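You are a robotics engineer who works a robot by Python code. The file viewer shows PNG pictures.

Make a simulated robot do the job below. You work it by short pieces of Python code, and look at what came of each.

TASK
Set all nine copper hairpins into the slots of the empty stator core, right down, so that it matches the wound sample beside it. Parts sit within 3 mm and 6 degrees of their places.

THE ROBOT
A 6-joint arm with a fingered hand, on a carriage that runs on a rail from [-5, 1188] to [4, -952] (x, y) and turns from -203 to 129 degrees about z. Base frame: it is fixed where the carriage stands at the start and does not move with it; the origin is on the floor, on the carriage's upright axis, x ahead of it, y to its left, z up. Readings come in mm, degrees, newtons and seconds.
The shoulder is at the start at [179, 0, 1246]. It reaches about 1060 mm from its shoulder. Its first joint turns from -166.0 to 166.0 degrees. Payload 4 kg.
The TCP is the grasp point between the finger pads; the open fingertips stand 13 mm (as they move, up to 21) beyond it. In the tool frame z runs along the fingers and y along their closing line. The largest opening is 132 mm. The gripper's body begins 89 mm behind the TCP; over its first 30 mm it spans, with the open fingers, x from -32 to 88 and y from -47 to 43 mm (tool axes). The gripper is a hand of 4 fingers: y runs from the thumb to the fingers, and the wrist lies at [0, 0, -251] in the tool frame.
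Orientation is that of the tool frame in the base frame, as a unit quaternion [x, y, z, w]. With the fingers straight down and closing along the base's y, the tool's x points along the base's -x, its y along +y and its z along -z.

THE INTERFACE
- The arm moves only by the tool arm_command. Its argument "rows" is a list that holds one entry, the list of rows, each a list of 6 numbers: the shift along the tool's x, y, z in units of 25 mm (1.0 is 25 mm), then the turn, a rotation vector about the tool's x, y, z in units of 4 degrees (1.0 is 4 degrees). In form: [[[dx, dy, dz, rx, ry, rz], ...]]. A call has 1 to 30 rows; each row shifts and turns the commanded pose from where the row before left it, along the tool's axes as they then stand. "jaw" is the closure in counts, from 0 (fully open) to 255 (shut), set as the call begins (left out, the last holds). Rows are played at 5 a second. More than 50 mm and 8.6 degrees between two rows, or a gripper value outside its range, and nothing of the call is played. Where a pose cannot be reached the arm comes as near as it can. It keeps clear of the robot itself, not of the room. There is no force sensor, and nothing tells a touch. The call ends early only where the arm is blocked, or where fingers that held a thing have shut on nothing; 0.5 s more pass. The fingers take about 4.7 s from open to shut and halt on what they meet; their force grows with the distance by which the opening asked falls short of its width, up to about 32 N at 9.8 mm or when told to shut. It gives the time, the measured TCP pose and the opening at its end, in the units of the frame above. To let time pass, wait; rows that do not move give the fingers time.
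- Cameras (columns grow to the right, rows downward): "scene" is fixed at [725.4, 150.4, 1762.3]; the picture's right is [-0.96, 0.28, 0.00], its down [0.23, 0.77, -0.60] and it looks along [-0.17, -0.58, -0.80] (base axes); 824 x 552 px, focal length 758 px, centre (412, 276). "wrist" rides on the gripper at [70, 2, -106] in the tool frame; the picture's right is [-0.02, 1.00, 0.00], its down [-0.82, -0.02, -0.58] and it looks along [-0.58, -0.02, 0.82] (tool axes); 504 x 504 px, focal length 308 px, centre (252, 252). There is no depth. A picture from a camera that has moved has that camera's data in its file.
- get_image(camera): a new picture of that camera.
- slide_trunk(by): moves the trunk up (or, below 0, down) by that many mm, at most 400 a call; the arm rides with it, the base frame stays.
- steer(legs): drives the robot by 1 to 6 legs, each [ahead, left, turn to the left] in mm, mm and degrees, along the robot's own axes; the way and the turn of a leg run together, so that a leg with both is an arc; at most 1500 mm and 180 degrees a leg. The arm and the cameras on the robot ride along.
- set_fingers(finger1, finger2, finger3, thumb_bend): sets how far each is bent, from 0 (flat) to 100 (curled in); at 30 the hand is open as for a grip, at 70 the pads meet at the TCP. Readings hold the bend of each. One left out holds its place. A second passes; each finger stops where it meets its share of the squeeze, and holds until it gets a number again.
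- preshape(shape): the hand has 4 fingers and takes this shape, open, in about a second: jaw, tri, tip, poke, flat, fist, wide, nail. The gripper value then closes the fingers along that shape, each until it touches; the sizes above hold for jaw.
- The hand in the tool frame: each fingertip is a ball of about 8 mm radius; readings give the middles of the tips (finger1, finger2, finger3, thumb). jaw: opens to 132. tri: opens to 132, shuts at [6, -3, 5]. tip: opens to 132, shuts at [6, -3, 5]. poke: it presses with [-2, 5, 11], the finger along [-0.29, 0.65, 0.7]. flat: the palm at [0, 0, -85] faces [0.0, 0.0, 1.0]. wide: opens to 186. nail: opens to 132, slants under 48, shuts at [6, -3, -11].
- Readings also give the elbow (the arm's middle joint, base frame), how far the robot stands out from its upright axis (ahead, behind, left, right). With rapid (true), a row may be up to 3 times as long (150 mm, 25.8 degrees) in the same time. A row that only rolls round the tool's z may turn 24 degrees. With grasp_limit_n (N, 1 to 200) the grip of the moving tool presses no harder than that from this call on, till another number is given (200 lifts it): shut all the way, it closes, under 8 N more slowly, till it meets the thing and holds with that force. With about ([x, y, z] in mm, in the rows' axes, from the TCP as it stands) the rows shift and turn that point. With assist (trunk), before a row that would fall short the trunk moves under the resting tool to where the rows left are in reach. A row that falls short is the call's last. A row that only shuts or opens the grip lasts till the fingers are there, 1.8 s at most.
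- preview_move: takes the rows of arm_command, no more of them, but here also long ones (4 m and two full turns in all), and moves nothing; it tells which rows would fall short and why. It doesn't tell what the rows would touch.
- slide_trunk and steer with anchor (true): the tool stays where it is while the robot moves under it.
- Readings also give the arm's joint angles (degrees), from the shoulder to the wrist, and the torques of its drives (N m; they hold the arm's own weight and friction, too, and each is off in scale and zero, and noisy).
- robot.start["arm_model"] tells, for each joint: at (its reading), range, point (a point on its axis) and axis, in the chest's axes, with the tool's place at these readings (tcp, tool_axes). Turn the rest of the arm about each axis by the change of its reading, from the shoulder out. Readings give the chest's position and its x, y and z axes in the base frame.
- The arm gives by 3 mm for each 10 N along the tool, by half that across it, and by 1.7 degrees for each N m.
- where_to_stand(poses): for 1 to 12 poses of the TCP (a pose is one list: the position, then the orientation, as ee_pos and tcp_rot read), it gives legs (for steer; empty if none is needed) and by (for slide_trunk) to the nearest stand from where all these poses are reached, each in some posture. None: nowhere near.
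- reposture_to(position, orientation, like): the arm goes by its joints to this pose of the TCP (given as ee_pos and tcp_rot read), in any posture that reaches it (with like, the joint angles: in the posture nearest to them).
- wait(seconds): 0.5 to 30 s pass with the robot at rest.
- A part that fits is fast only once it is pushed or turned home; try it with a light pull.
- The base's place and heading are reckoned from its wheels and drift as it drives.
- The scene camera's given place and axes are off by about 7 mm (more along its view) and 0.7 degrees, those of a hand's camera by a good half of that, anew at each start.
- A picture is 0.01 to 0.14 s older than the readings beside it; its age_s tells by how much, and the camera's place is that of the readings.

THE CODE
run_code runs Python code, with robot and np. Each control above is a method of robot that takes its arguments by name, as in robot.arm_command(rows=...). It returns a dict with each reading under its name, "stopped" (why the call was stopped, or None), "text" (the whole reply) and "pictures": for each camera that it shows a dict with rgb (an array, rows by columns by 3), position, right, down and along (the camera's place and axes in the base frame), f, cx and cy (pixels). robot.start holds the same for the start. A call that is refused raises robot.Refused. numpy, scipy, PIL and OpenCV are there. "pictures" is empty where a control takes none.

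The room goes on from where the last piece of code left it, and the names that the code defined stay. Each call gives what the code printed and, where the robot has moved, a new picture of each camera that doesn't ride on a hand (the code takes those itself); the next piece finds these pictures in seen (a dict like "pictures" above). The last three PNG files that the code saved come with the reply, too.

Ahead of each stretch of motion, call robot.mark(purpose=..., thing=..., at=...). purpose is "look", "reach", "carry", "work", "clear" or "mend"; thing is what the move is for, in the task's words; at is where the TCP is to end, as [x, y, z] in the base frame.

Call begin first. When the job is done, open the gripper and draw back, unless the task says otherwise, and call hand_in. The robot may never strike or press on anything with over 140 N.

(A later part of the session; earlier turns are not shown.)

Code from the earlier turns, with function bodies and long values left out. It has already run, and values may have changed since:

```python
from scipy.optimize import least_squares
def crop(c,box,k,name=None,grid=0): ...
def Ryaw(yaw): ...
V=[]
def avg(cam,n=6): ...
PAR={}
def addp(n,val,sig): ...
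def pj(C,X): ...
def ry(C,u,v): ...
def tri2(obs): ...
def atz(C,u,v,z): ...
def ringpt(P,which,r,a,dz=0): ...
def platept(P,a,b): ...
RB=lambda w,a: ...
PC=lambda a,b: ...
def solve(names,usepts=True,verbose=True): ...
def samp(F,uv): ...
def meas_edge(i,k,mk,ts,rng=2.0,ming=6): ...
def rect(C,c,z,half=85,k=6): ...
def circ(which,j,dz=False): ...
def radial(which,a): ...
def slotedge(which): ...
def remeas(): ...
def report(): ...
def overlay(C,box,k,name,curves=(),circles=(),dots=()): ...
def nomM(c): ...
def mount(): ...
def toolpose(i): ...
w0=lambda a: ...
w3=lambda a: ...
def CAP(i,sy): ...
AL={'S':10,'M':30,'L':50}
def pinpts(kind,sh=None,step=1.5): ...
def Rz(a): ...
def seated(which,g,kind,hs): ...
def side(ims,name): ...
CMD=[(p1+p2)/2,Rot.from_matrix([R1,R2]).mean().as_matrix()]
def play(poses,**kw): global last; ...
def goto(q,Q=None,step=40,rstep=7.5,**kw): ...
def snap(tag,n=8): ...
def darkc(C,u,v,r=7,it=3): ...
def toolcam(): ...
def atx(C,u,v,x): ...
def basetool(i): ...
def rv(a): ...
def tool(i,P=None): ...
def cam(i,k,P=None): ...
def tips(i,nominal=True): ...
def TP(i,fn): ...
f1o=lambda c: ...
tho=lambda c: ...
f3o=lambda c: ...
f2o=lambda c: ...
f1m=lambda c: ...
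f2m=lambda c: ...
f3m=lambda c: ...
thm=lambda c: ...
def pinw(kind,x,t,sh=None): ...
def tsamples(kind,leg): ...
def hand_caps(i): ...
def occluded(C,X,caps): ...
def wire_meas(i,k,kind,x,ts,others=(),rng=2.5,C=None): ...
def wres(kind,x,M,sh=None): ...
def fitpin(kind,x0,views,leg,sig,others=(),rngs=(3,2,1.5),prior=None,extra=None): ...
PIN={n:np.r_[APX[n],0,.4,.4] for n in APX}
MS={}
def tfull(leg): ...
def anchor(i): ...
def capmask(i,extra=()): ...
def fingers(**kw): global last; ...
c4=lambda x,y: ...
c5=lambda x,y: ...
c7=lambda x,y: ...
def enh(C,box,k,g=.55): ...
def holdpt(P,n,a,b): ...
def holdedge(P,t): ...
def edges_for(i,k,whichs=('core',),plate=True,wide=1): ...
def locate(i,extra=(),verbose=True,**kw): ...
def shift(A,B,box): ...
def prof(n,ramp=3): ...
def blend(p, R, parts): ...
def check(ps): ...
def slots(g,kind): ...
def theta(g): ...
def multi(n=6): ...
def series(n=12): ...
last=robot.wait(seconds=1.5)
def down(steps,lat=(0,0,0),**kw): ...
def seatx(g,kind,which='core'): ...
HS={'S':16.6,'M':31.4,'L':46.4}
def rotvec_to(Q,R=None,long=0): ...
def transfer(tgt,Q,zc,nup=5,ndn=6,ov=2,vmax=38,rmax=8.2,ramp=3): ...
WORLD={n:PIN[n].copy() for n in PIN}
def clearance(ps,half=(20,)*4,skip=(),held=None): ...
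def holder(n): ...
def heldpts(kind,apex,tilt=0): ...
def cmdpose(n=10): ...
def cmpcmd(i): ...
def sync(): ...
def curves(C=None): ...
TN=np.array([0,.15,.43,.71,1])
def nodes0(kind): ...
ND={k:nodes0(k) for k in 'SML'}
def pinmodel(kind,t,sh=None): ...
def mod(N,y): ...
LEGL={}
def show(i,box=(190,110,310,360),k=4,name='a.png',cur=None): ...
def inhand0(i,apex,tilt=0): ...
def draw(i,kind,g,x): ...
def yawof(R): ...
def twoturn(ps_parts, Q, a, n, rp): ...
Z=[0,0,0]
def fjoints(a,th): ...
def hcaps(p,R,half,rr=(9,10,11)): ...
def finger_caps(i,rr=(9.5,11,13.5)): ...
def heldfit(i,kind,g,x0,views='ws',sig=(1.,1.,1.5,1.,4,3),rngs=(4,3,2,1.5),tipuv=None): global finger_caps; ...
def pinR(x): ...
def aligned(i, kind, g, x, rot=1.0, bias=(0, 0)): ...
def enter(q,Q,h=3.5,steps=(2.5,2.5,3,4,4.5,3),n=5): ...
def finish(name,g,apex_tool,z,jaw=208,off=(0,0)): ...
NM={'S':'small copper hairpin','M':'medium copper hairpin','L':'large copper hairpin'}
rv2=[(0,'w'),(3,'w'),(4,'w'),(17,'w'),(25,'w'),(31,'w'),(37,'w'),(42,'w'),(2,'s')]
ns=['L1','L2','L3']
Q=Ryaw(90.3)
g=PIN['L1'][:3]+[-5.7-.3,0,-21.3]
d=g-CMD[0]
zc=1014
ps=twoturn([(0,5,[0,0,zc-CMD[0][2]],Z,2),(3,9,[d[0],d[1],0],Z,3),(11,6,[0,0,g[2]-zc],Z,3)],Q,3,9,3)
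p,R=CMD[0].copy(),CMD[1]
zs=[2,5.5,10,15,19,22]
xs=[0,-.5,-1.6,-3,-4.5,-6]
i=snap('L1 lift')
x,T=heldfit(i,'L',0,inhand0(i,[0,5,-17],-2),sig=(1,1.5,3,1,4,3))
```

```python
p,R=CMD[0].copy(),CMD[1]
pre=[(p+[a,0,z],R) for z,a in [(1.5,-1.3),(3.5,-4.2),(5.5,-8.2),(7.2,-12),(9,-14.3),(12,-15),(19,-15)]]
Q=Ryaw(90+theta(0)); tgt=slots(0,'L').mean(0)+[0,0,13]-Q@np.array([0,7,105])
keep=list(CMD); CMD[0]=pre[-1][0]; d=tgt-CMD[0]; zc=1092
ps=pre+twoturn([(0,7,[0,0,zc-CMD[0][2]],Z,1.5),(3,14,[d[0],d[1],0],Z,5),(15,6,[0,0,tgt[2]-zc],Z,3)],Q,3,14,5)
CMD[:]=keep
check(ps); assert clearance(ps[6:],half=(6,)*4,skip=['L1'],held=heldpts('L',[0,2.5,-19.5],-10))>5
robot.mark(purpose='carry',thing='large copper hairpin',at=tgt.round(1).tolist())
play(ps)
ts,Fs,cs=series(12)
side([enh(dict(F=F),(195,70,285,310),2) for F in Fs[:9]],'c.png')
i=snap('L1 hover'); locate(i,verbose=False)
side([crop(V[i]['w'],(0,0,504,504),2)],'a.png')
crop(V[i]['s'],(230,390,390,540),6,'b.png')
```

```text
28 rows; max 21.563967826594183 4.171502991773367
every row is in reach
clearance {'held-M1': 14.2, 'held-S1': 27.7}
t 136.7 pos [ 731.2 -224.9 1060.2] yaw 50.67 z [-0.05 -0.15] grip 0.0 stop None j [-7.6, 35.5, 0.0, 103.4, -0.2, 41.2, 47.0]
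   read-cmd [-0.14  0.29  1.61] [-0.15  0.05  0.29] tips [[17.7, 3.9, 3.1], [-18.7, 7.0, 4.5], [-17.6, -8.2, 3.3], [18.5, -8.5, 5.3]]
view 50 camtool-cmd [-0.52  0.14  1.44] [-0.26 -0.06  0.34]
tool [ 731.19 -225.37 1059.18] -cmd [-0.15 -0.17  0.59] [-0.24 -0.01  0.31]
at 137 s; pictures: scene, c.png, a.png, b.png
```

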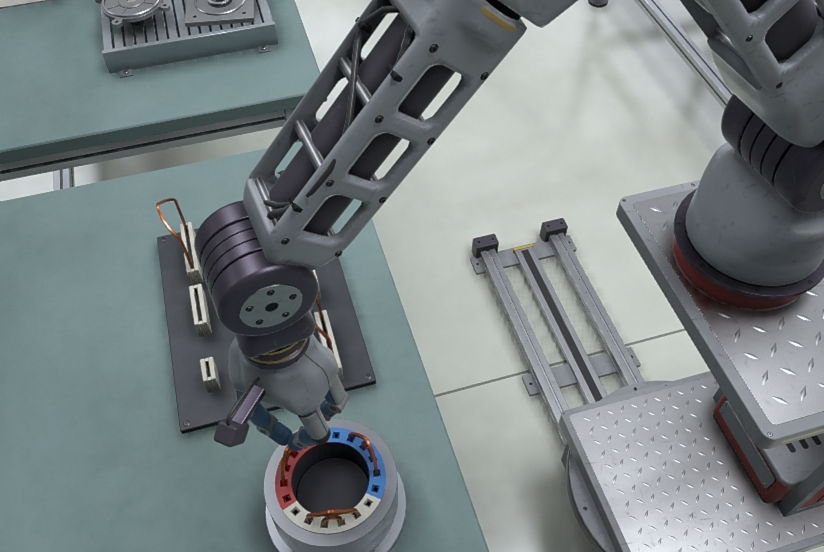

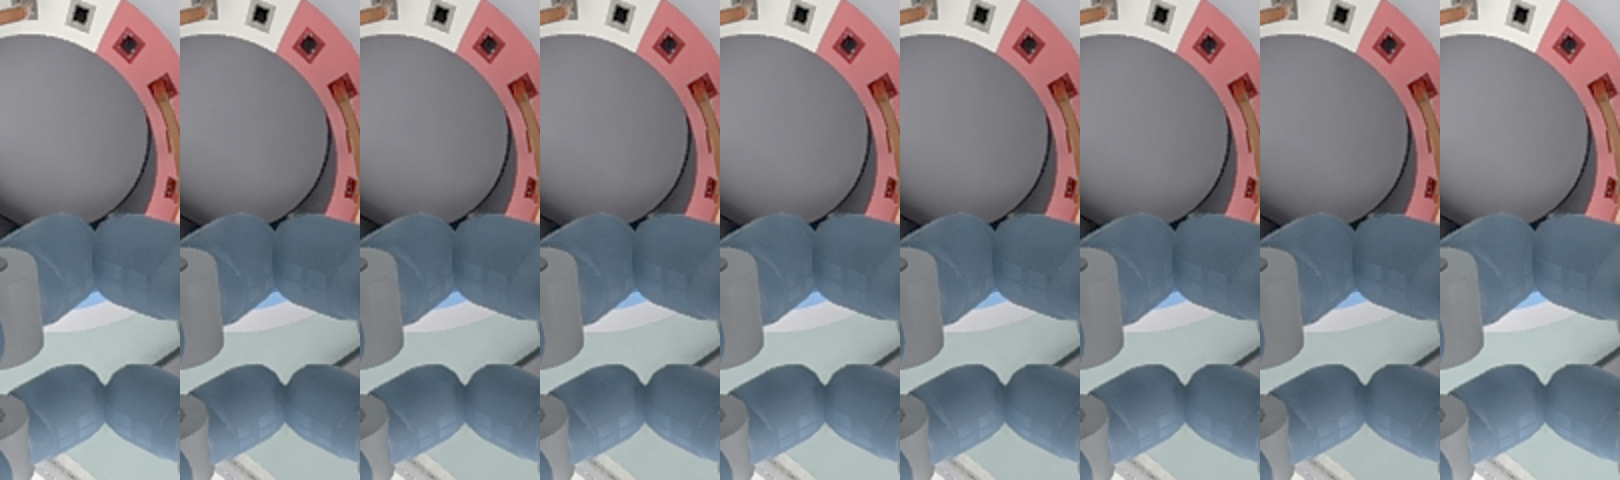

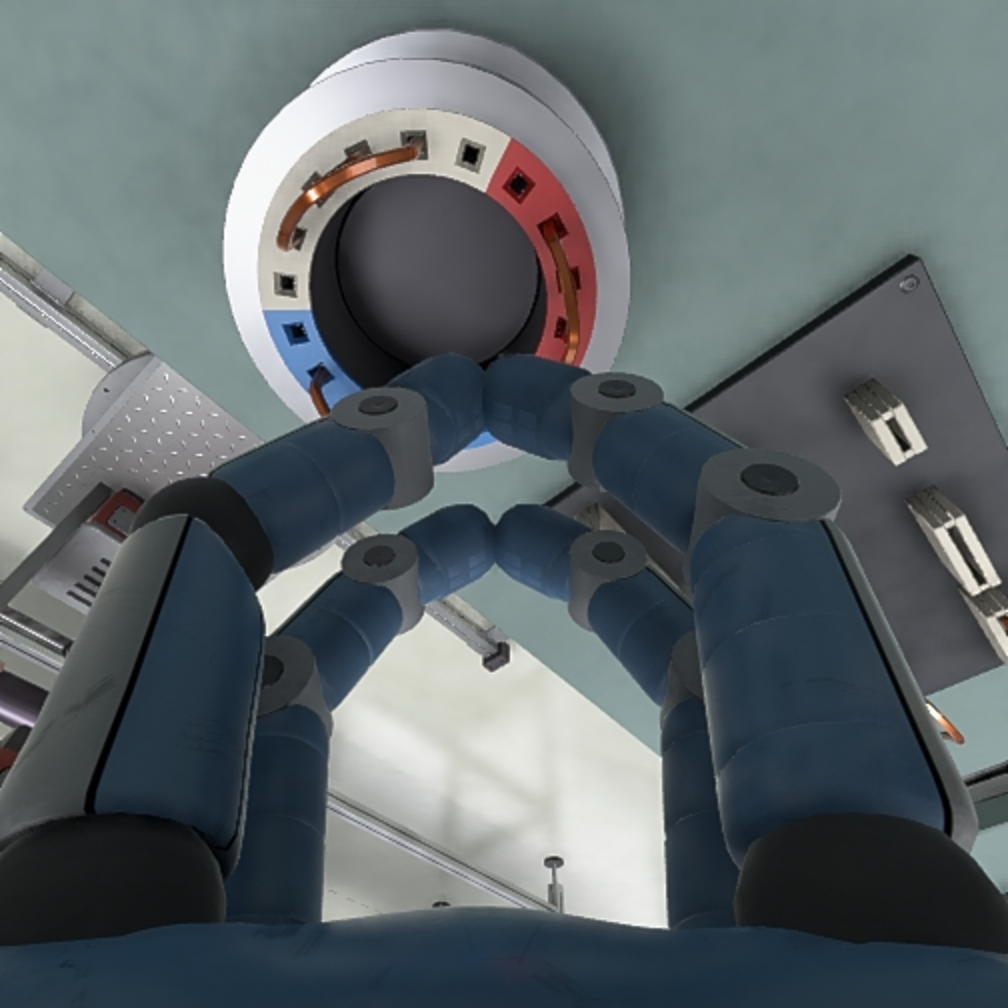

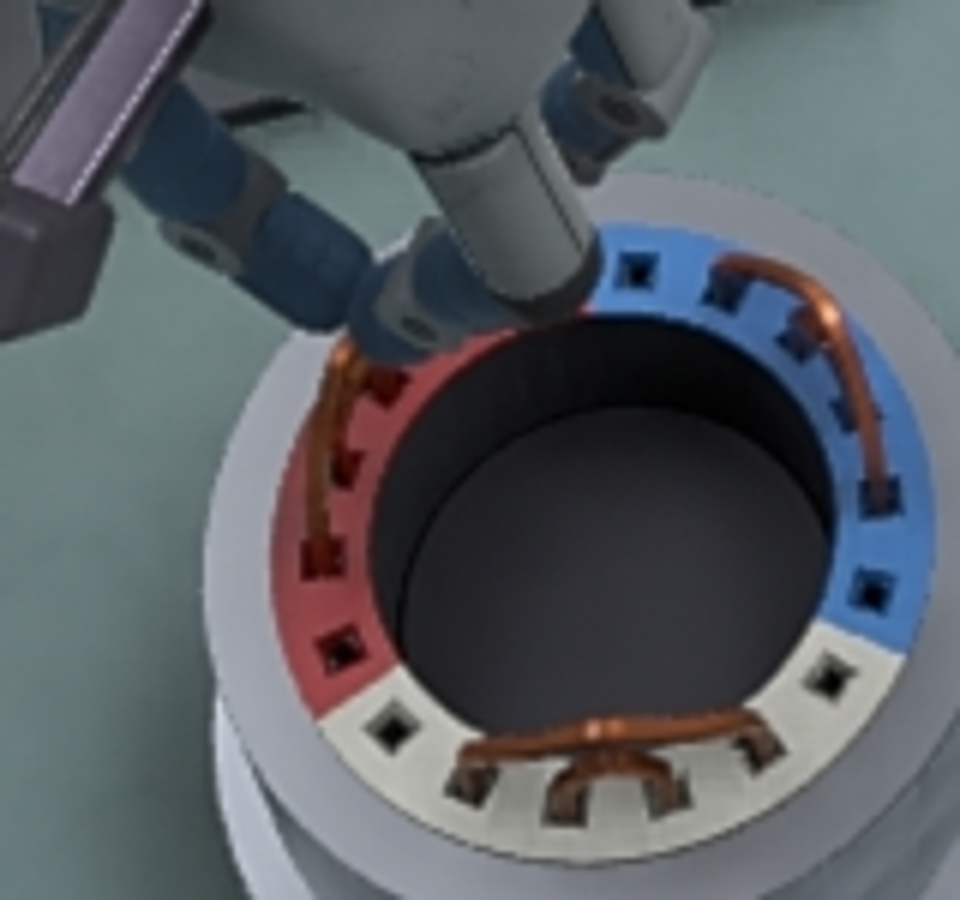

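```python
side([overlay(cam(j,'s'),(285,270,355,390),8,None,curves=[pinw('L',PIN['L1'],tfull(58))] if c else []) for j,c in ((44,0),(50,0),(50,1))],'a.png')
side([enh(V[j]['w'],(205,75,255,125),10) for j in (47,49)],'b.png')
side([enh(V[j]['w'],(190,160,310,310),5) for j in (48,49,50)],'c.png')
```

```text
at 137 s; pictures: a.png, b.png, c.png
```

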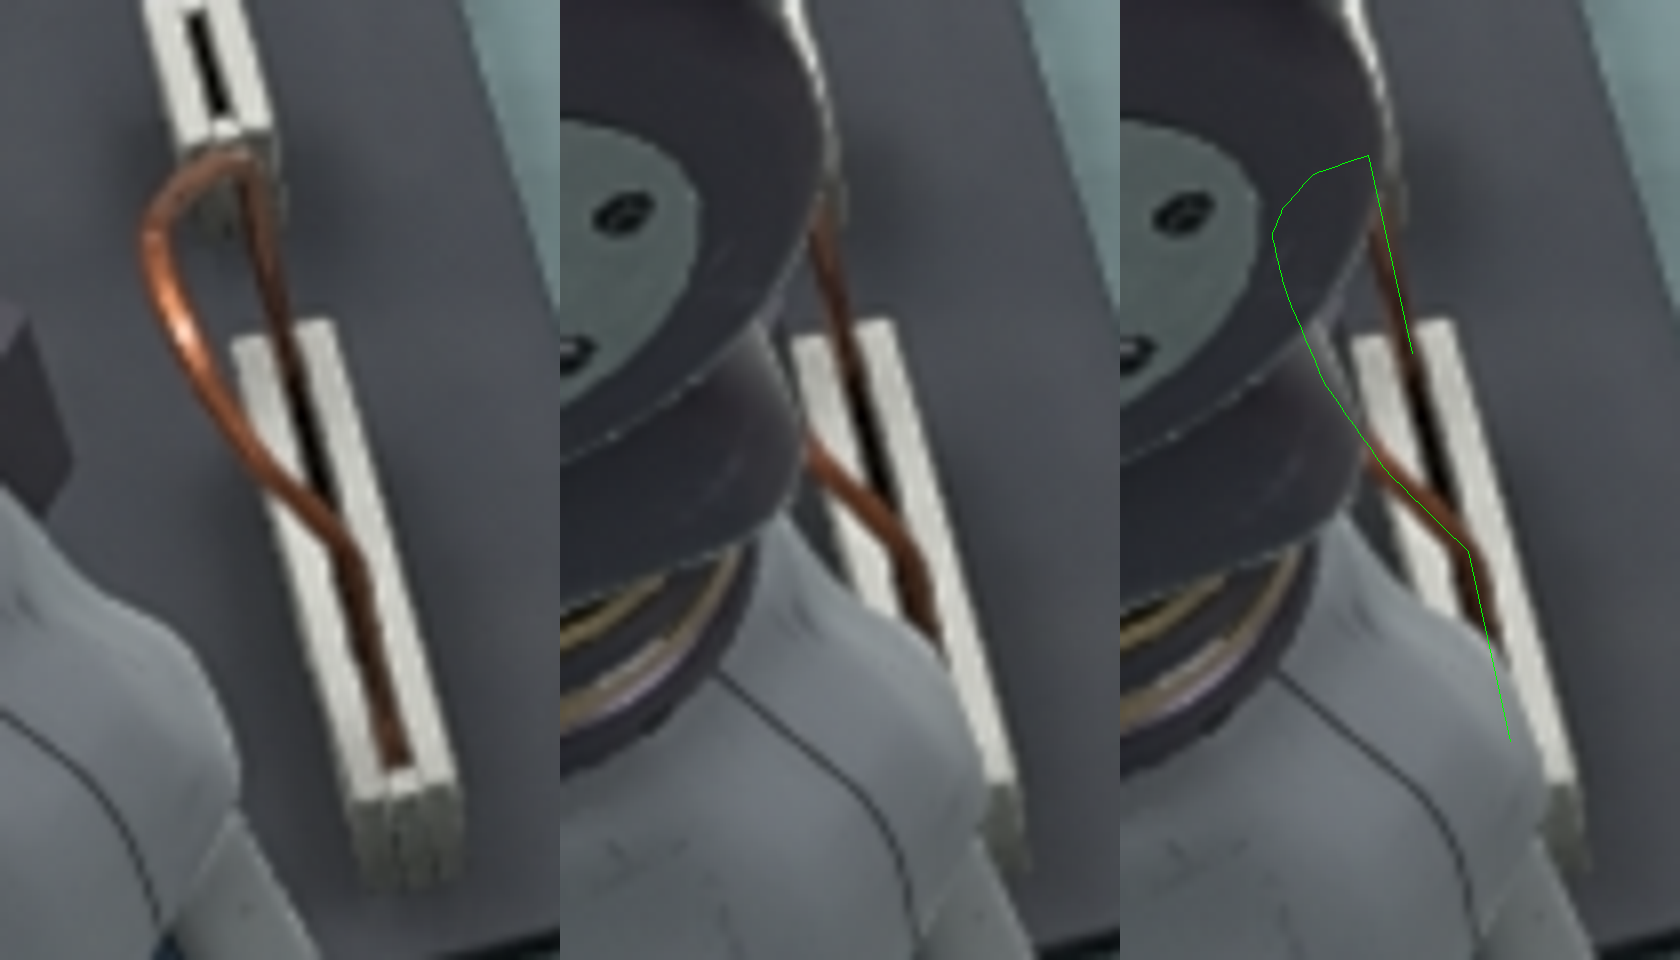

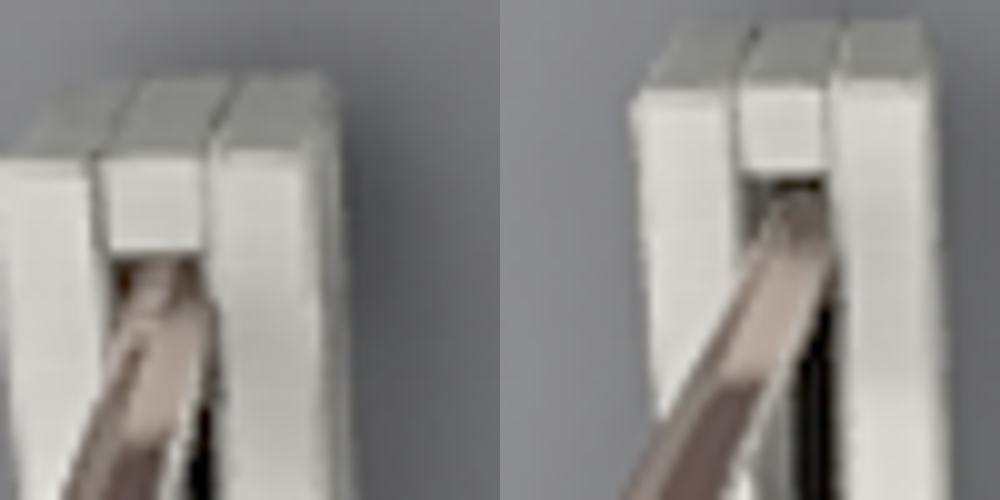

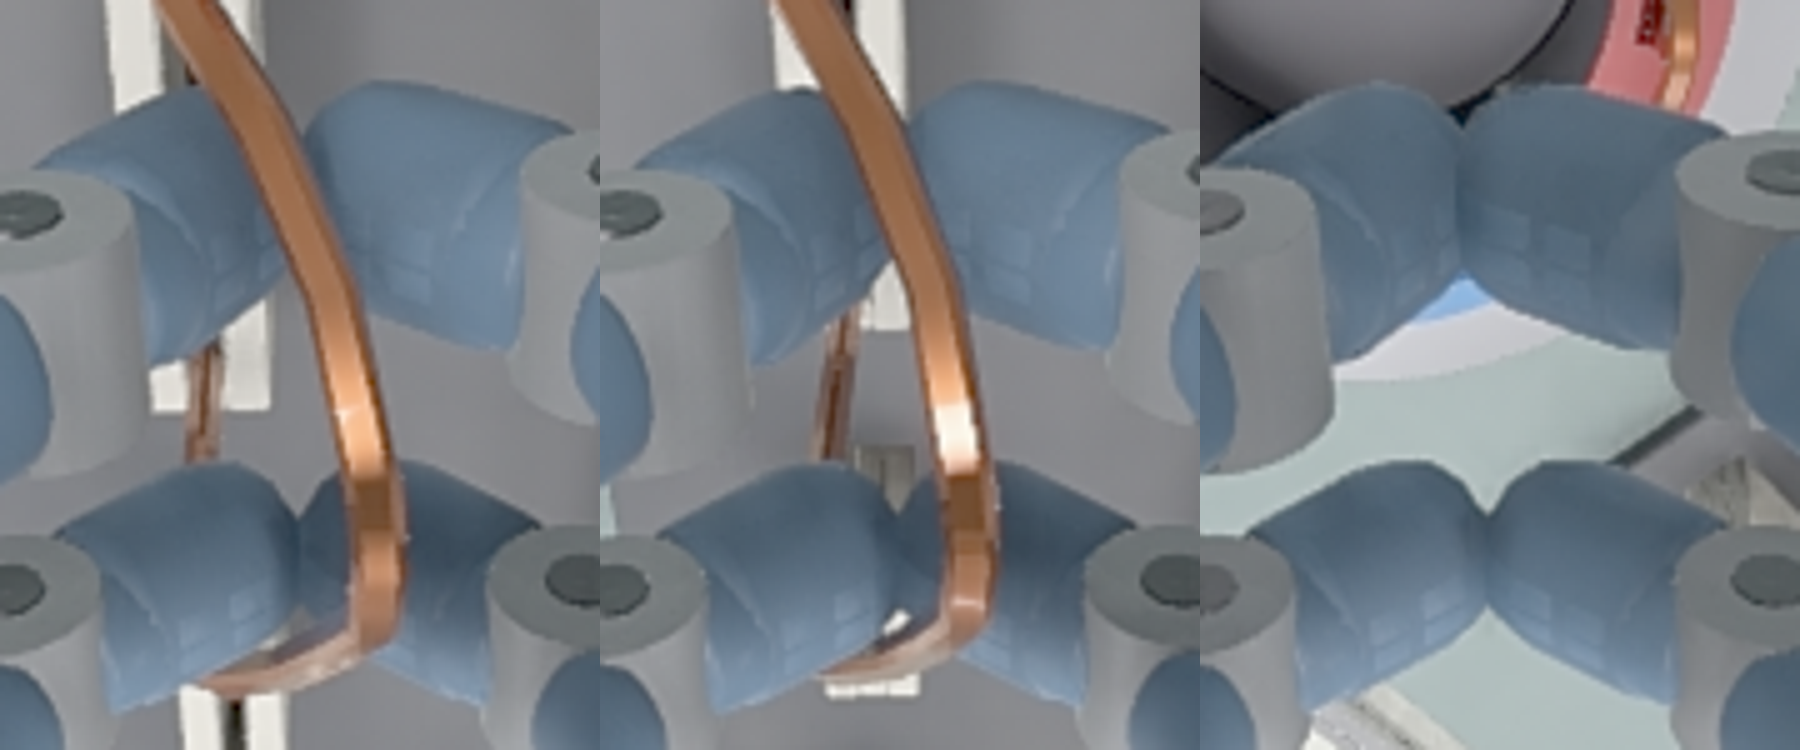

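```python
sync()
Q=Ryaw(90.3); g=PIN['L1'][:3]+[-5.8,0,-21.0]
d=g-CMD[0]
ps=twoturn([(0,10,[d[0],d[1],1012-CMD[0][2]],Z,3),(8,7,[0,0,g[2]-1012],Z,3)],Q,0,10,3)
check(ps); assert clearance(ps,half=(20,)*4)>3
robot.mark(purpose='mend',thing='large copper hairpin',at=g.round(1).tolist())
play(ps,jaw=208)
i=snap('L1 at2'); locate(i,verbose=False)
show(i,box=(170,70,310,320))
p,R=tool(i); print('apex in tool',R.T@(PIN['L1'][:3]-p))
```

```text
sync [0.24 0.34 0.49] [-0.03  0.04  0.02]
15 rows; max 28.084232933160543 5.428479200672594
every row is in reach
clearance {'L1': 5.5}
t 140.1 pos [ 688.  -419.9  961.8] yaw 90.16 z [-0.24 -0.08] grip 24.2 stop None j [13.4, 42.7, 0.0, 110.3, -0.2, 27.2, -13.6]
   read-cmd [ 1.12  0.94 -1.12] [-0.08  0.24 -0.14] tips [[17.9, 19.8, 6.0], [-17.8, 20.0, 4.3], [-18.1, -19.5, 4.0], [18.4, -19.6, 4.6]]
view 51 camtool-cmd [ 1.22  0.16 -0.65] [-0.02  0.11 -0.07]
tool [ 688.59 -419.98  962.58] -cmd [ 1.71  0.85 -0.34] [-0.06  0.14 -0.02]
apex in tool [ -0.9    4.03 -21.35]
at 140 s; pictures: scene, a.png
```

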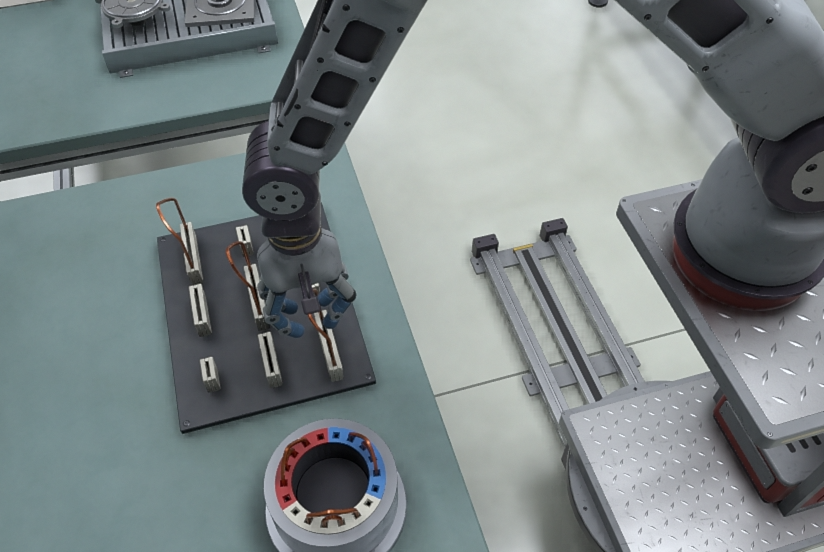

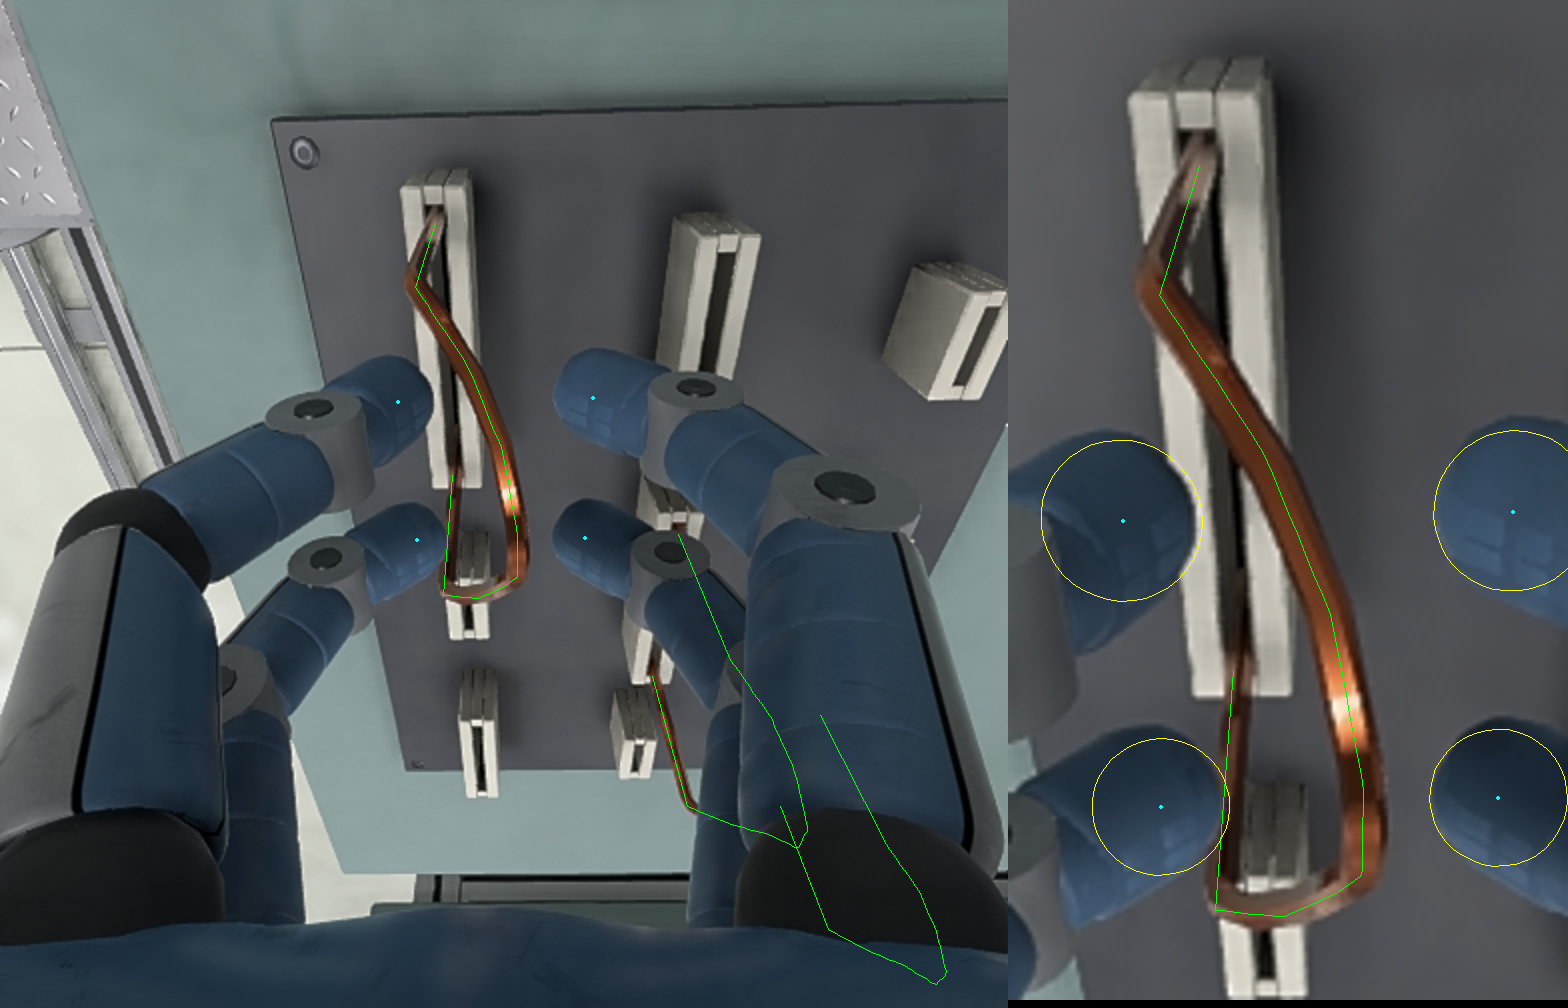

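```python
print(LEGL,AL,HS,NM)
show(51,box=(170,70,310,320))
C=cam(51,'s'); overlay(C,(0,0,824,552),1,'b.png')
```

```text
{'M': np.float64(90.9725883193903), 'L': np.float64(92.56532250065243)} {'S': 10, 'M': 30, 'L': 50} {'S': 16.6, 'M': 31.4, 'L': 46.4} {'S': 'small copper hairpin', 'M': 'medium copper hairpin', 'L': 'large copper hairpin'}
at 140 s; pictures: a.png, b.png
```

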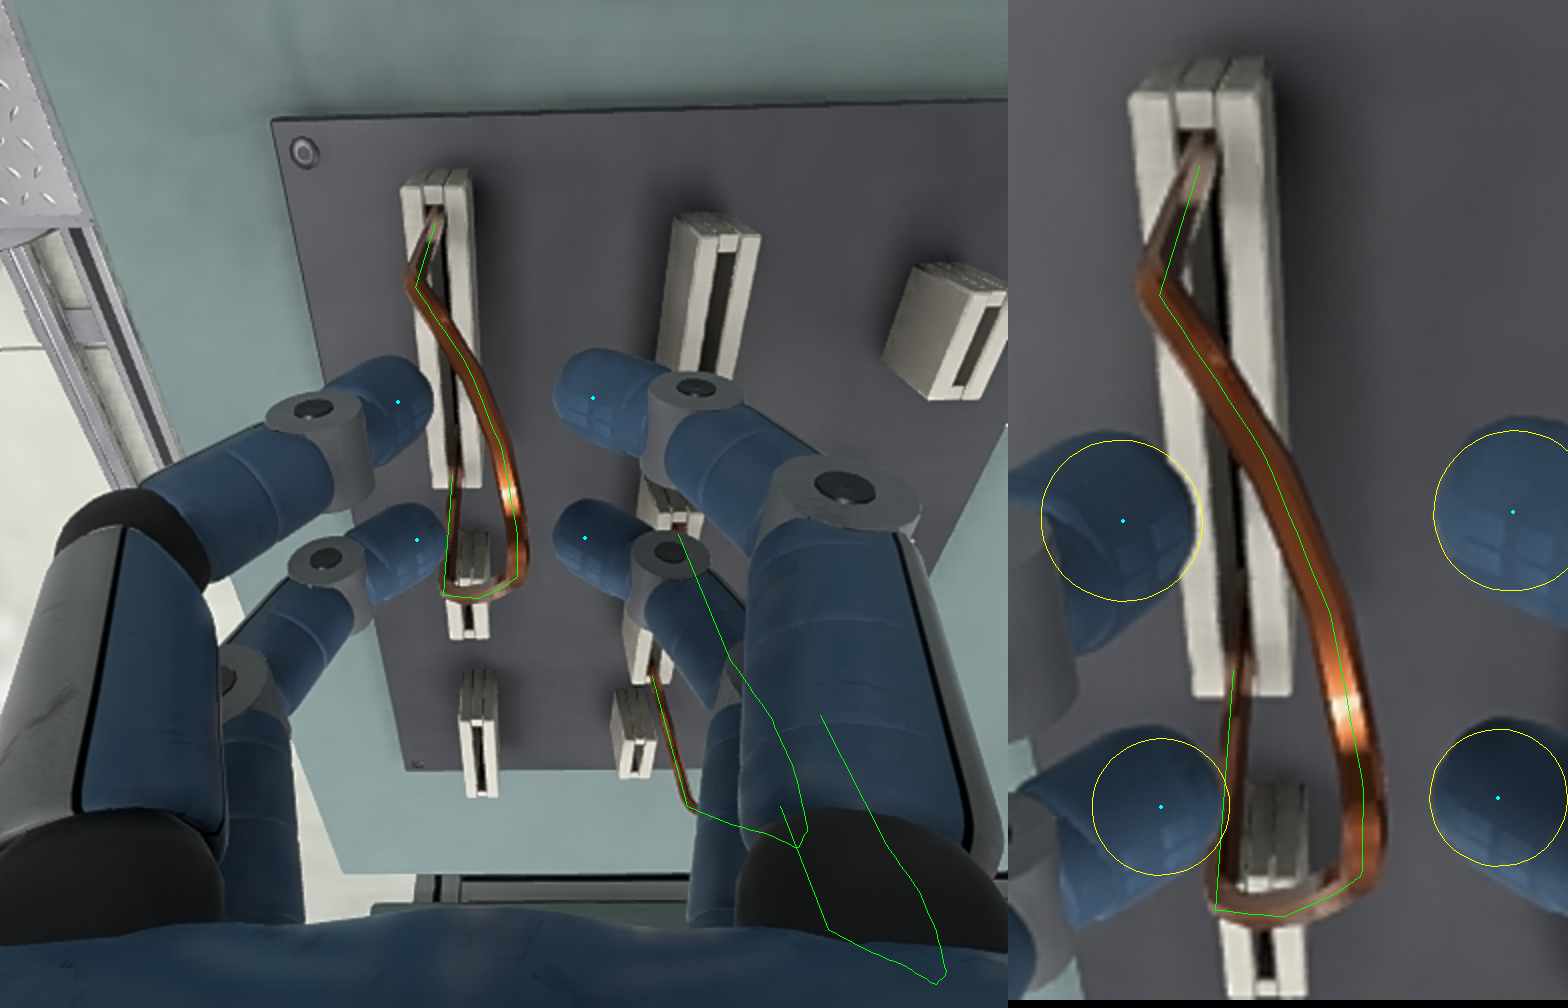

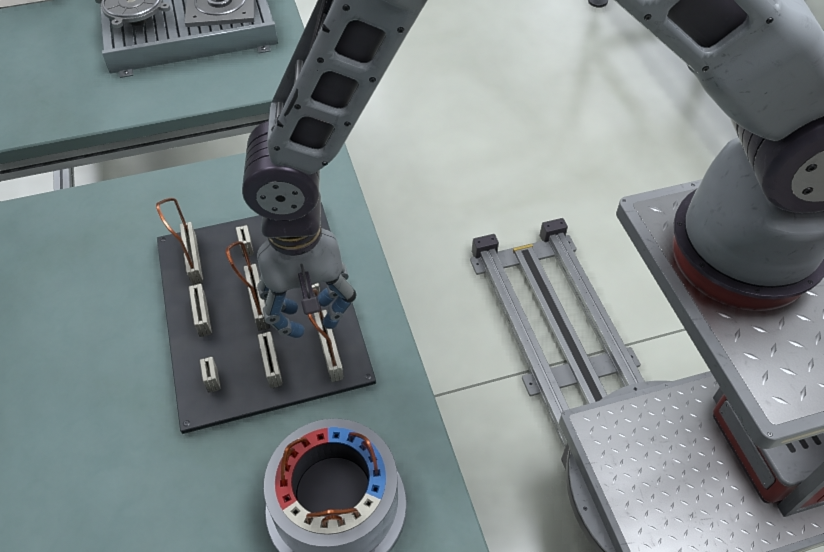

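```python
print(TN); print(ND['L']); print(ND['M'])
X=pinmodel('L',np.linspace(-1-LEGL['L']/100,1+LEGL['L']/100,2001))
seg=np.linalg.norm(np.diff(X,axis=0),axis=1); com=((X[1:]+X[:-1])/2*seg[:,None]).sum(0)/seg.sum(); print('com',com,'len',seg.sum())
for k in range(44,52):
    r=V[k]['r']; print(k,V[k]['tag'],r.get('bend'),r.get('fingertips'),tool(k)[0])
print(last['text'])
```

```text
[0.   0.15 0.43 0.71 1.  ]
[[  0.     0.    -0.  ]
 [  0.     5.37  -0.  ]
 [ -2.48  17.17  -9.94]
 [ -8.52  29.51 -19.39]
 [-17.98  39.76 -31.53]]
[[  0.     0.    -0.  ]
 [  0.     2.96  -0.  ]
 [ -1.02  11.4   -6.27]
 [ -3.23  18.89 -11.95]
 [ -6.76  25.95 -19.42]]
com [-13.59   0.   -53.77] len 297.43326150694725
44 M1 hover [71.0, 71.0, 71.0, 71.0] [[18.3, 6.3, 3.8], [-17.9, 6.0, 4.3], [-17.5, -7.0, 4.1], [17.9, -6.6, 4.0]] [ 744.67 -237.51 1039.77]
45 M1 in [71.0, 71.0, 71.0, 71.0] [[18.3, 6.3, 3.8], [-17.9, 6.0, 4.3], [-17.5, -7.0, 4.1], [17.9, -6.6, 4.0]] [ 744.92 -236.92 1013.42]
46 M1 rel [63.0, 63.0, 63.0, 63.0] [[17.9, 19.2, 4.3], [-17.9, 19.2, 5.3], [-17.9, -19.4, 4.4], [19.1, -19.6, 5.0]] [ 745.07 -236.4   963.95]
47 L1 at [63.0, 63.0, 63.0, 63.0] [[18.0, 20.1, 4.5], [-18.0, 20.4, 5.0], [-18.0, -19.8, 4.9], [19.1, -19.6, 5.0]] [ 686.33 -420.71  963.95]
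48 L1 grip [71.0, 71.0, 71.0, 71.0] [[17.9, 8.3, 4.0], [-18.1, 7.1, 3.0], [-18.0, -6.9, 3.1], [18.1, -6.1, 4.9]] [ 686.2  -420.64  964.15]
49 L1 lift [71.0, 71.0, 71.0, 71.0] [[18.1, 6.8, 3.1], [-18.7, 7.0, 4.5], [-17.5, -6.6, 4.1], [18.1, -6.1, 4.9]] [ 680.39 -421.19  985.34]
50 L1 hover [72.0, 71.0, 70.0, 70.0] [[17.7, 3.9, 3.1], [-18.7, 7.0, 4.5], [-17.6, -8.2, 3.3], [18.5, -8.5, 5.3]] [ 731.19 -225.37 1059.18]
51 L1 at2 [63.0, 63.0, 63.0, 62.0] [[17.9, 19.8, 6.0], [-17.8, 20.0, 4.3], [-18.1, -19.5, 4.0], [18.4, -19.6, 4.6]] [ 688.59 -419.98  962.58]
time: 140.1
ee_pos: [688.0, -419.9, 961.8]
tcp_rot: [0.706, 0.708, -0.002, -0.001]
grip_width: 24.2
shape: jaw
bend: [63.0, 63.0, 63.0, 62.0]
fingertips: [[17.9, 19.8, 6.0], [-17.8, 20.0, 4.3], [-18.1, -19.5, 4.0], [18.4, -19.6, 4.6]]
joint angles: [13.4, 42.7, 0.0, 110.3, -0.2, 27.2, -13.6]
joint torques: [-0.93, -17.75, 0.24, -4.03, -0.01, -0.04, 0.01]
elbow: [484.5, -370.9, 1528.7]
joints allow a turn about the tool's z of: [180.0, -160.0]
trunk travel left (down, up): [-560.0, 68.0]
robot x, y, heading: [1.2, -295.7, -0.1]
stands out: [747.0, 300.0, 1717.0, 885.0]
chest position: [180.0, -296.6, 1245.6]
chest axes: [[1.0, -0.0014, 0.0], [0.0014, 1.0, 0.0], [0.0, 0.0, 1.0]]
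at 140 s; pictures: none, as the robot has not moved
```

```python
p0,R0=tool(51); off=CMD[0]-p0; h=holder('L1'); print(off,h)
def liftpath(n,off,y):
    h=holder(n)
    way=[(15,966),(14.3,971),(13.3,978),(12,985),(10.7,990),(9.5,993.2),(7.8,995.6),(5,997.6),(1.5,999.8),(-1.5,1003),(-3,1007.5),(-3.5,1011),(-3.5,1012.5)]
    return [(np.array([h[0]+a,y,z])+off,CMD[1]) for a,z in way]
ps=liftpath('L1',off*0.5,-420.6); check(ps); clearance(ps,half=(6,)*4,skip=['L1'])
robot.mark(purpose='mend',thing=NM['L'],at=CMD[0].round(1).tolist())
fingers(finger1=73,finger2=73,finger3=73,thumb_bend=73)
i=snap('L1 grip2'); locate(i,verbose=False); show(i,box=(170,70,310,320))
```

```text
[-1.71 -0.85  0.34] [ 672.05 -420.25  892.06]
13 rows; max 7.119691004531018 0.0
every row is in reach
clearance {}
t 141.0 pos [ 687.8 -419.9  961.9] yaw 90.16 z [-0.24 -0.08] grip 0.0 stop None j [13.4, 42.6, 0.0, 110.3, -0.3, 27.2, -13.6]
   bend [71.0, 71.0, 71.0, 71.0] tips [[17.9, 6.5, 3.5], [-17.7, 5.8, 3.0], [-17.4, -5.6, 3.6], [18.4, -6.2, 4.6]]
view 52 camtool-cmd [ 1.06  0.16 -0.65] [-0.03  0.1  -0.05]
tool [ 688.23 -420.03  962.48] -cmd [ 1.35  0.81 -0.44] [-0.06  0.11  0.01]
at 141 s; pictures: scene, a.png
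```

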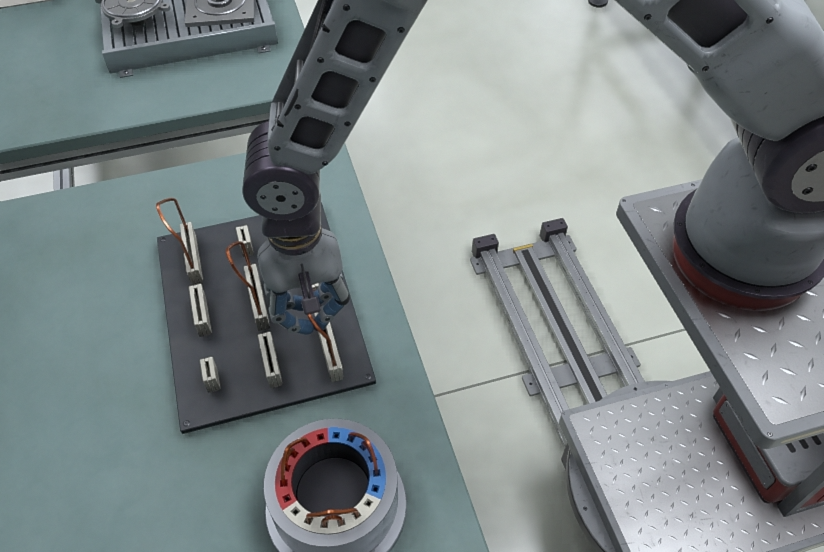

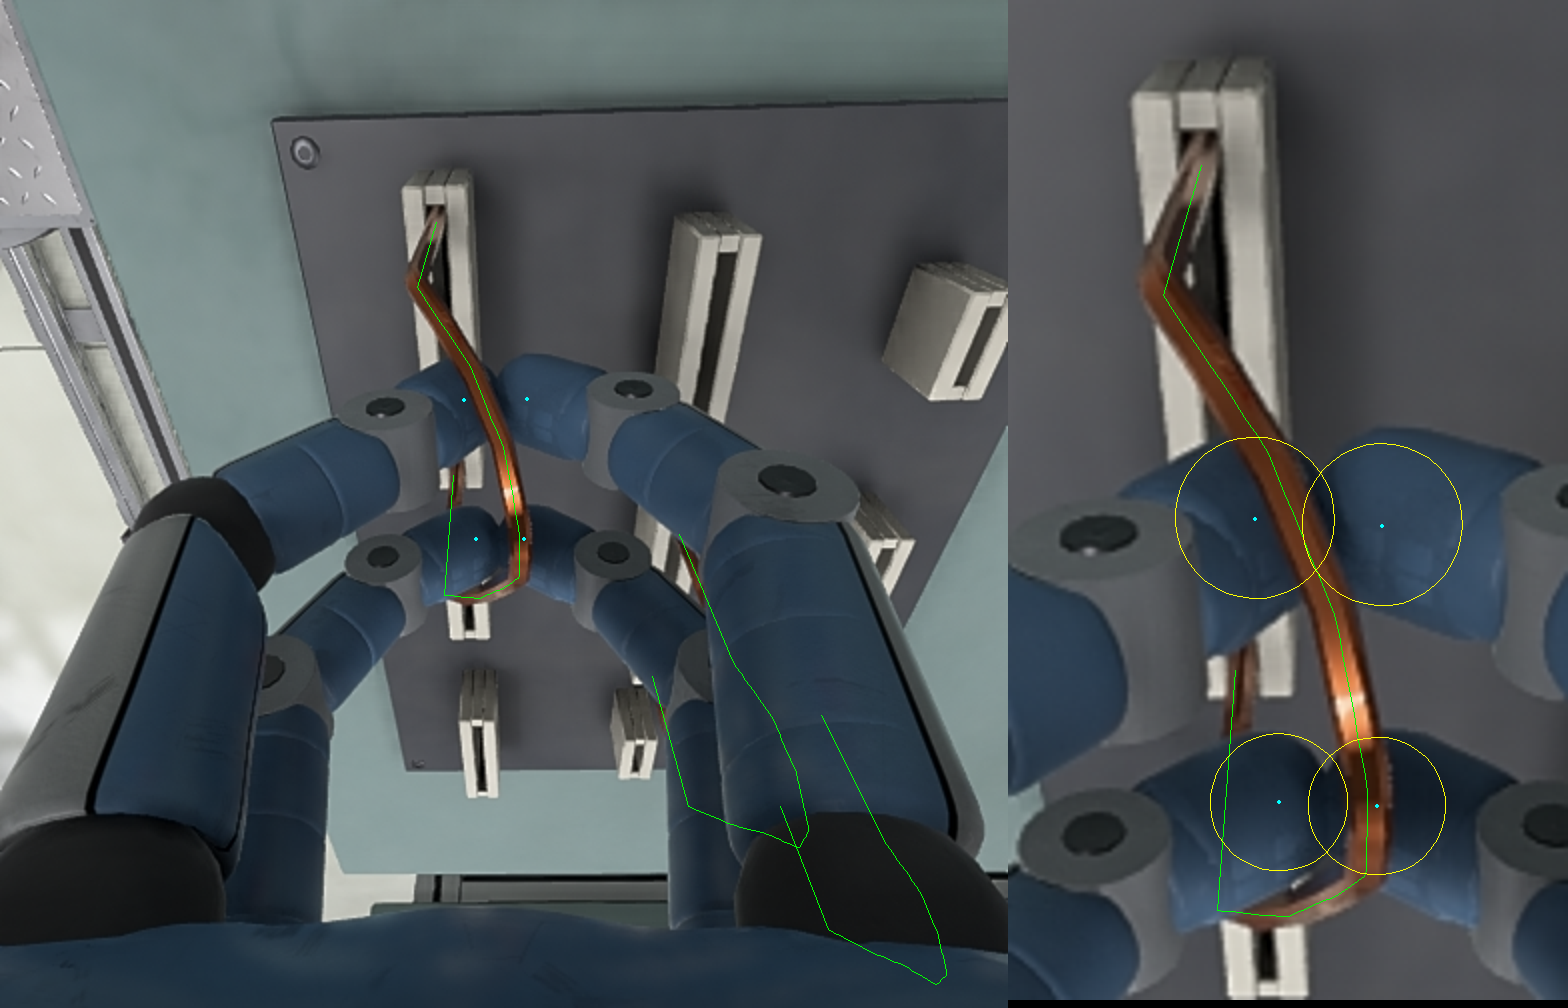

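```python
ps=liftpath('L1',np.array([-.7,-.3,.4]),-420.6)
robot.mark(purpose='carry',thing=NM['L'],at=ps[-1][0].round(1).tolist())
play(ps[:6])
i=snap('L1 lift2'); locate(i,verbose=False)
x,T=heldfit(i,'L',0,inhand0(i,[0,4.5,-18.5],-2),sig=(1.5,1.5,2,1.5,4,3))
print(T)
show(i,box=(170,70,310,320),cur=[pinw('L',x,tfull(LEGL['L']))])
```

```text
t 142.5 pos [ 681.  -420.6  993.4] yaw 90.24 z [-0.08 -0.08] grip 0.0 stop None j [13.7, 38.6, 0.0, 111.9, -0.2, 29.6, -13.9]
   read-cmd [ 0.15  0.3  -0.2 ] [-0.08  0.08 -0.06] tips [[17.8, 6.3, 3.1], [-17.7, 5.8, 3.0], [-17.4, -5.6, 3.6], [18.8, -4.7, 4.9]]
view 53 camtool-cmd [-1.11 -0.59  1.  ] [-0.14 -0.03 -0.01]
tool [ 680.37 -420.92  993.51] -cmd [-0.48 -0.02 -0.09] [-0.08  0.01 -0.02]
pin [ 686.49 -420.22 1013.24    0.     -1.8    -0.12] sd [0.07 0.23 0.33 0.3  0.11 0.12] [96, 49] theta -39.62135163154045
apex tool [  0.65   6.12 -19.74] tips tool [[-38.82, -8.2, 104.93], [40.69, -7.64, 104.81]]
tips - slots (along, outward, down; far/near) [[-178.76, 97.25, 51.95], [-196.78, 46.66, 51.95]]
[[ 672.34 -459.94  888.64]
 [ 672.5  -380.42  888.64]]
at 143 s; pictures: scene, b.png, a.png
```

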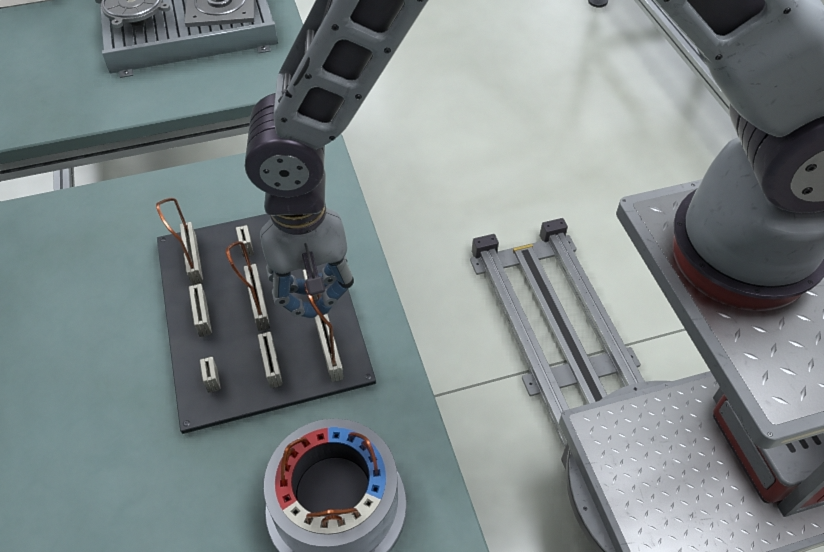

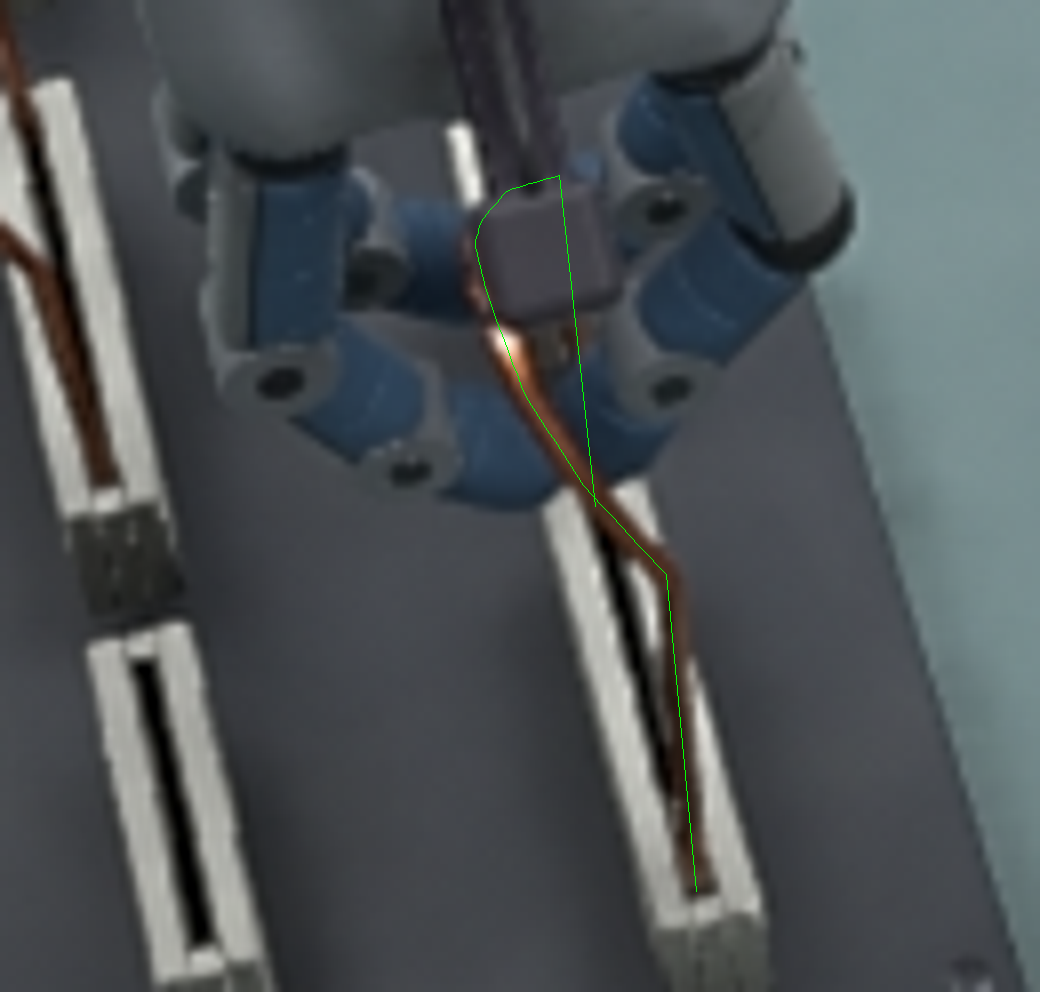

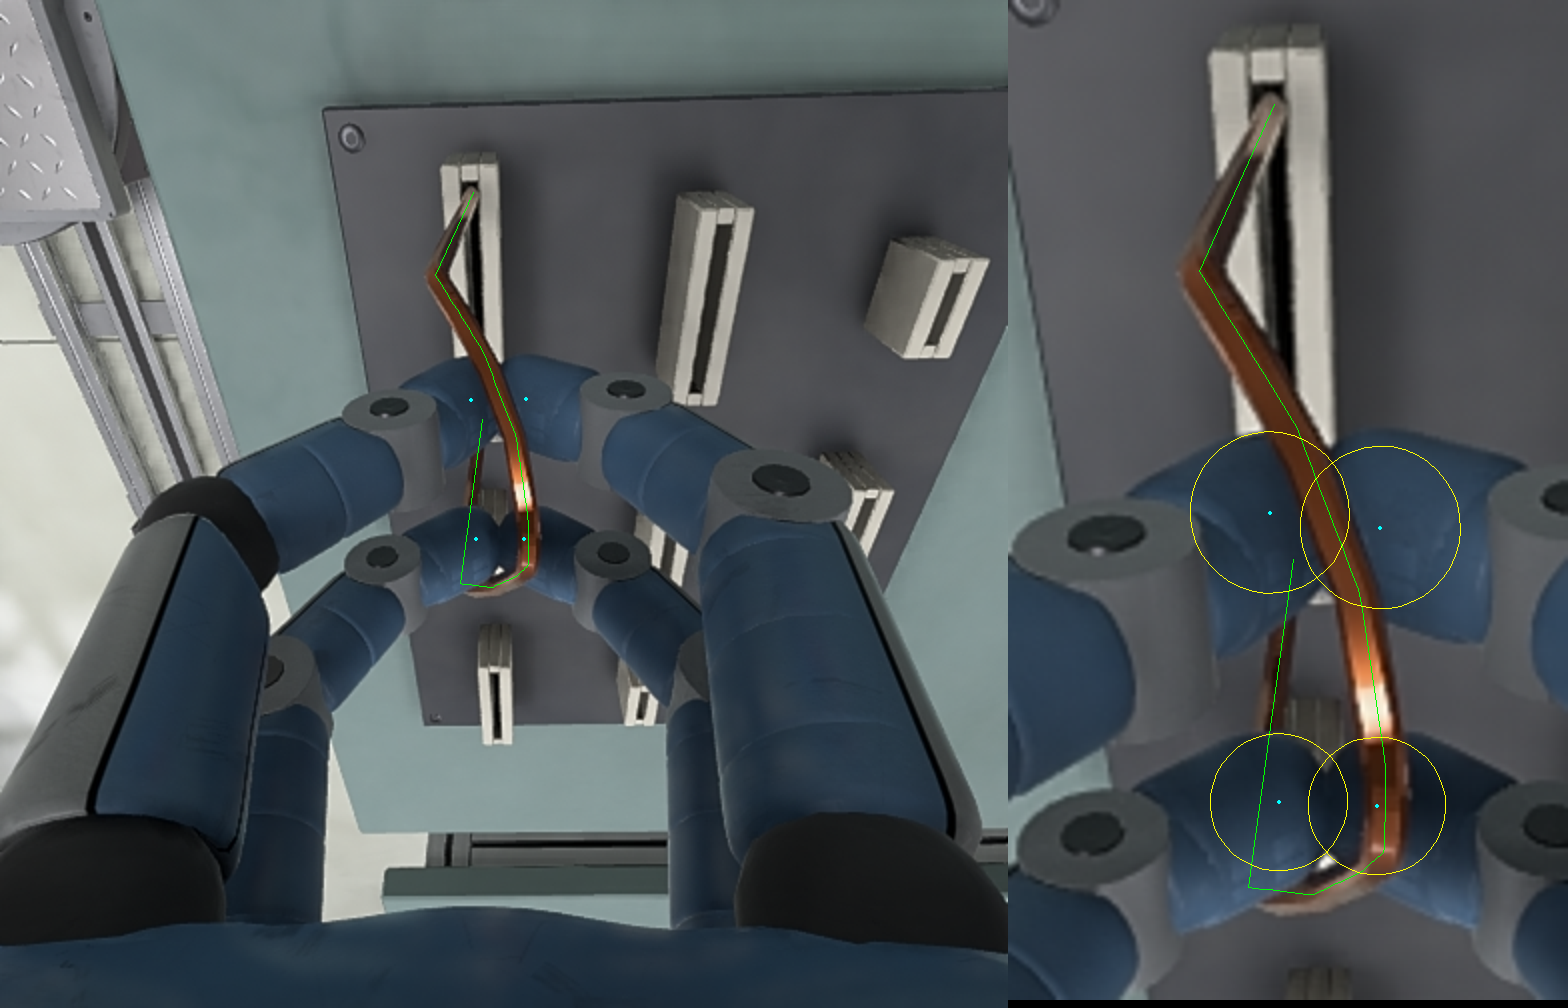

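```python
side([enh(cam(k,'w'),(195,160,300,310),4) for k in (49,50,52,53)],'a.png')
```

```text
at 143 s; pictures: a.png
```

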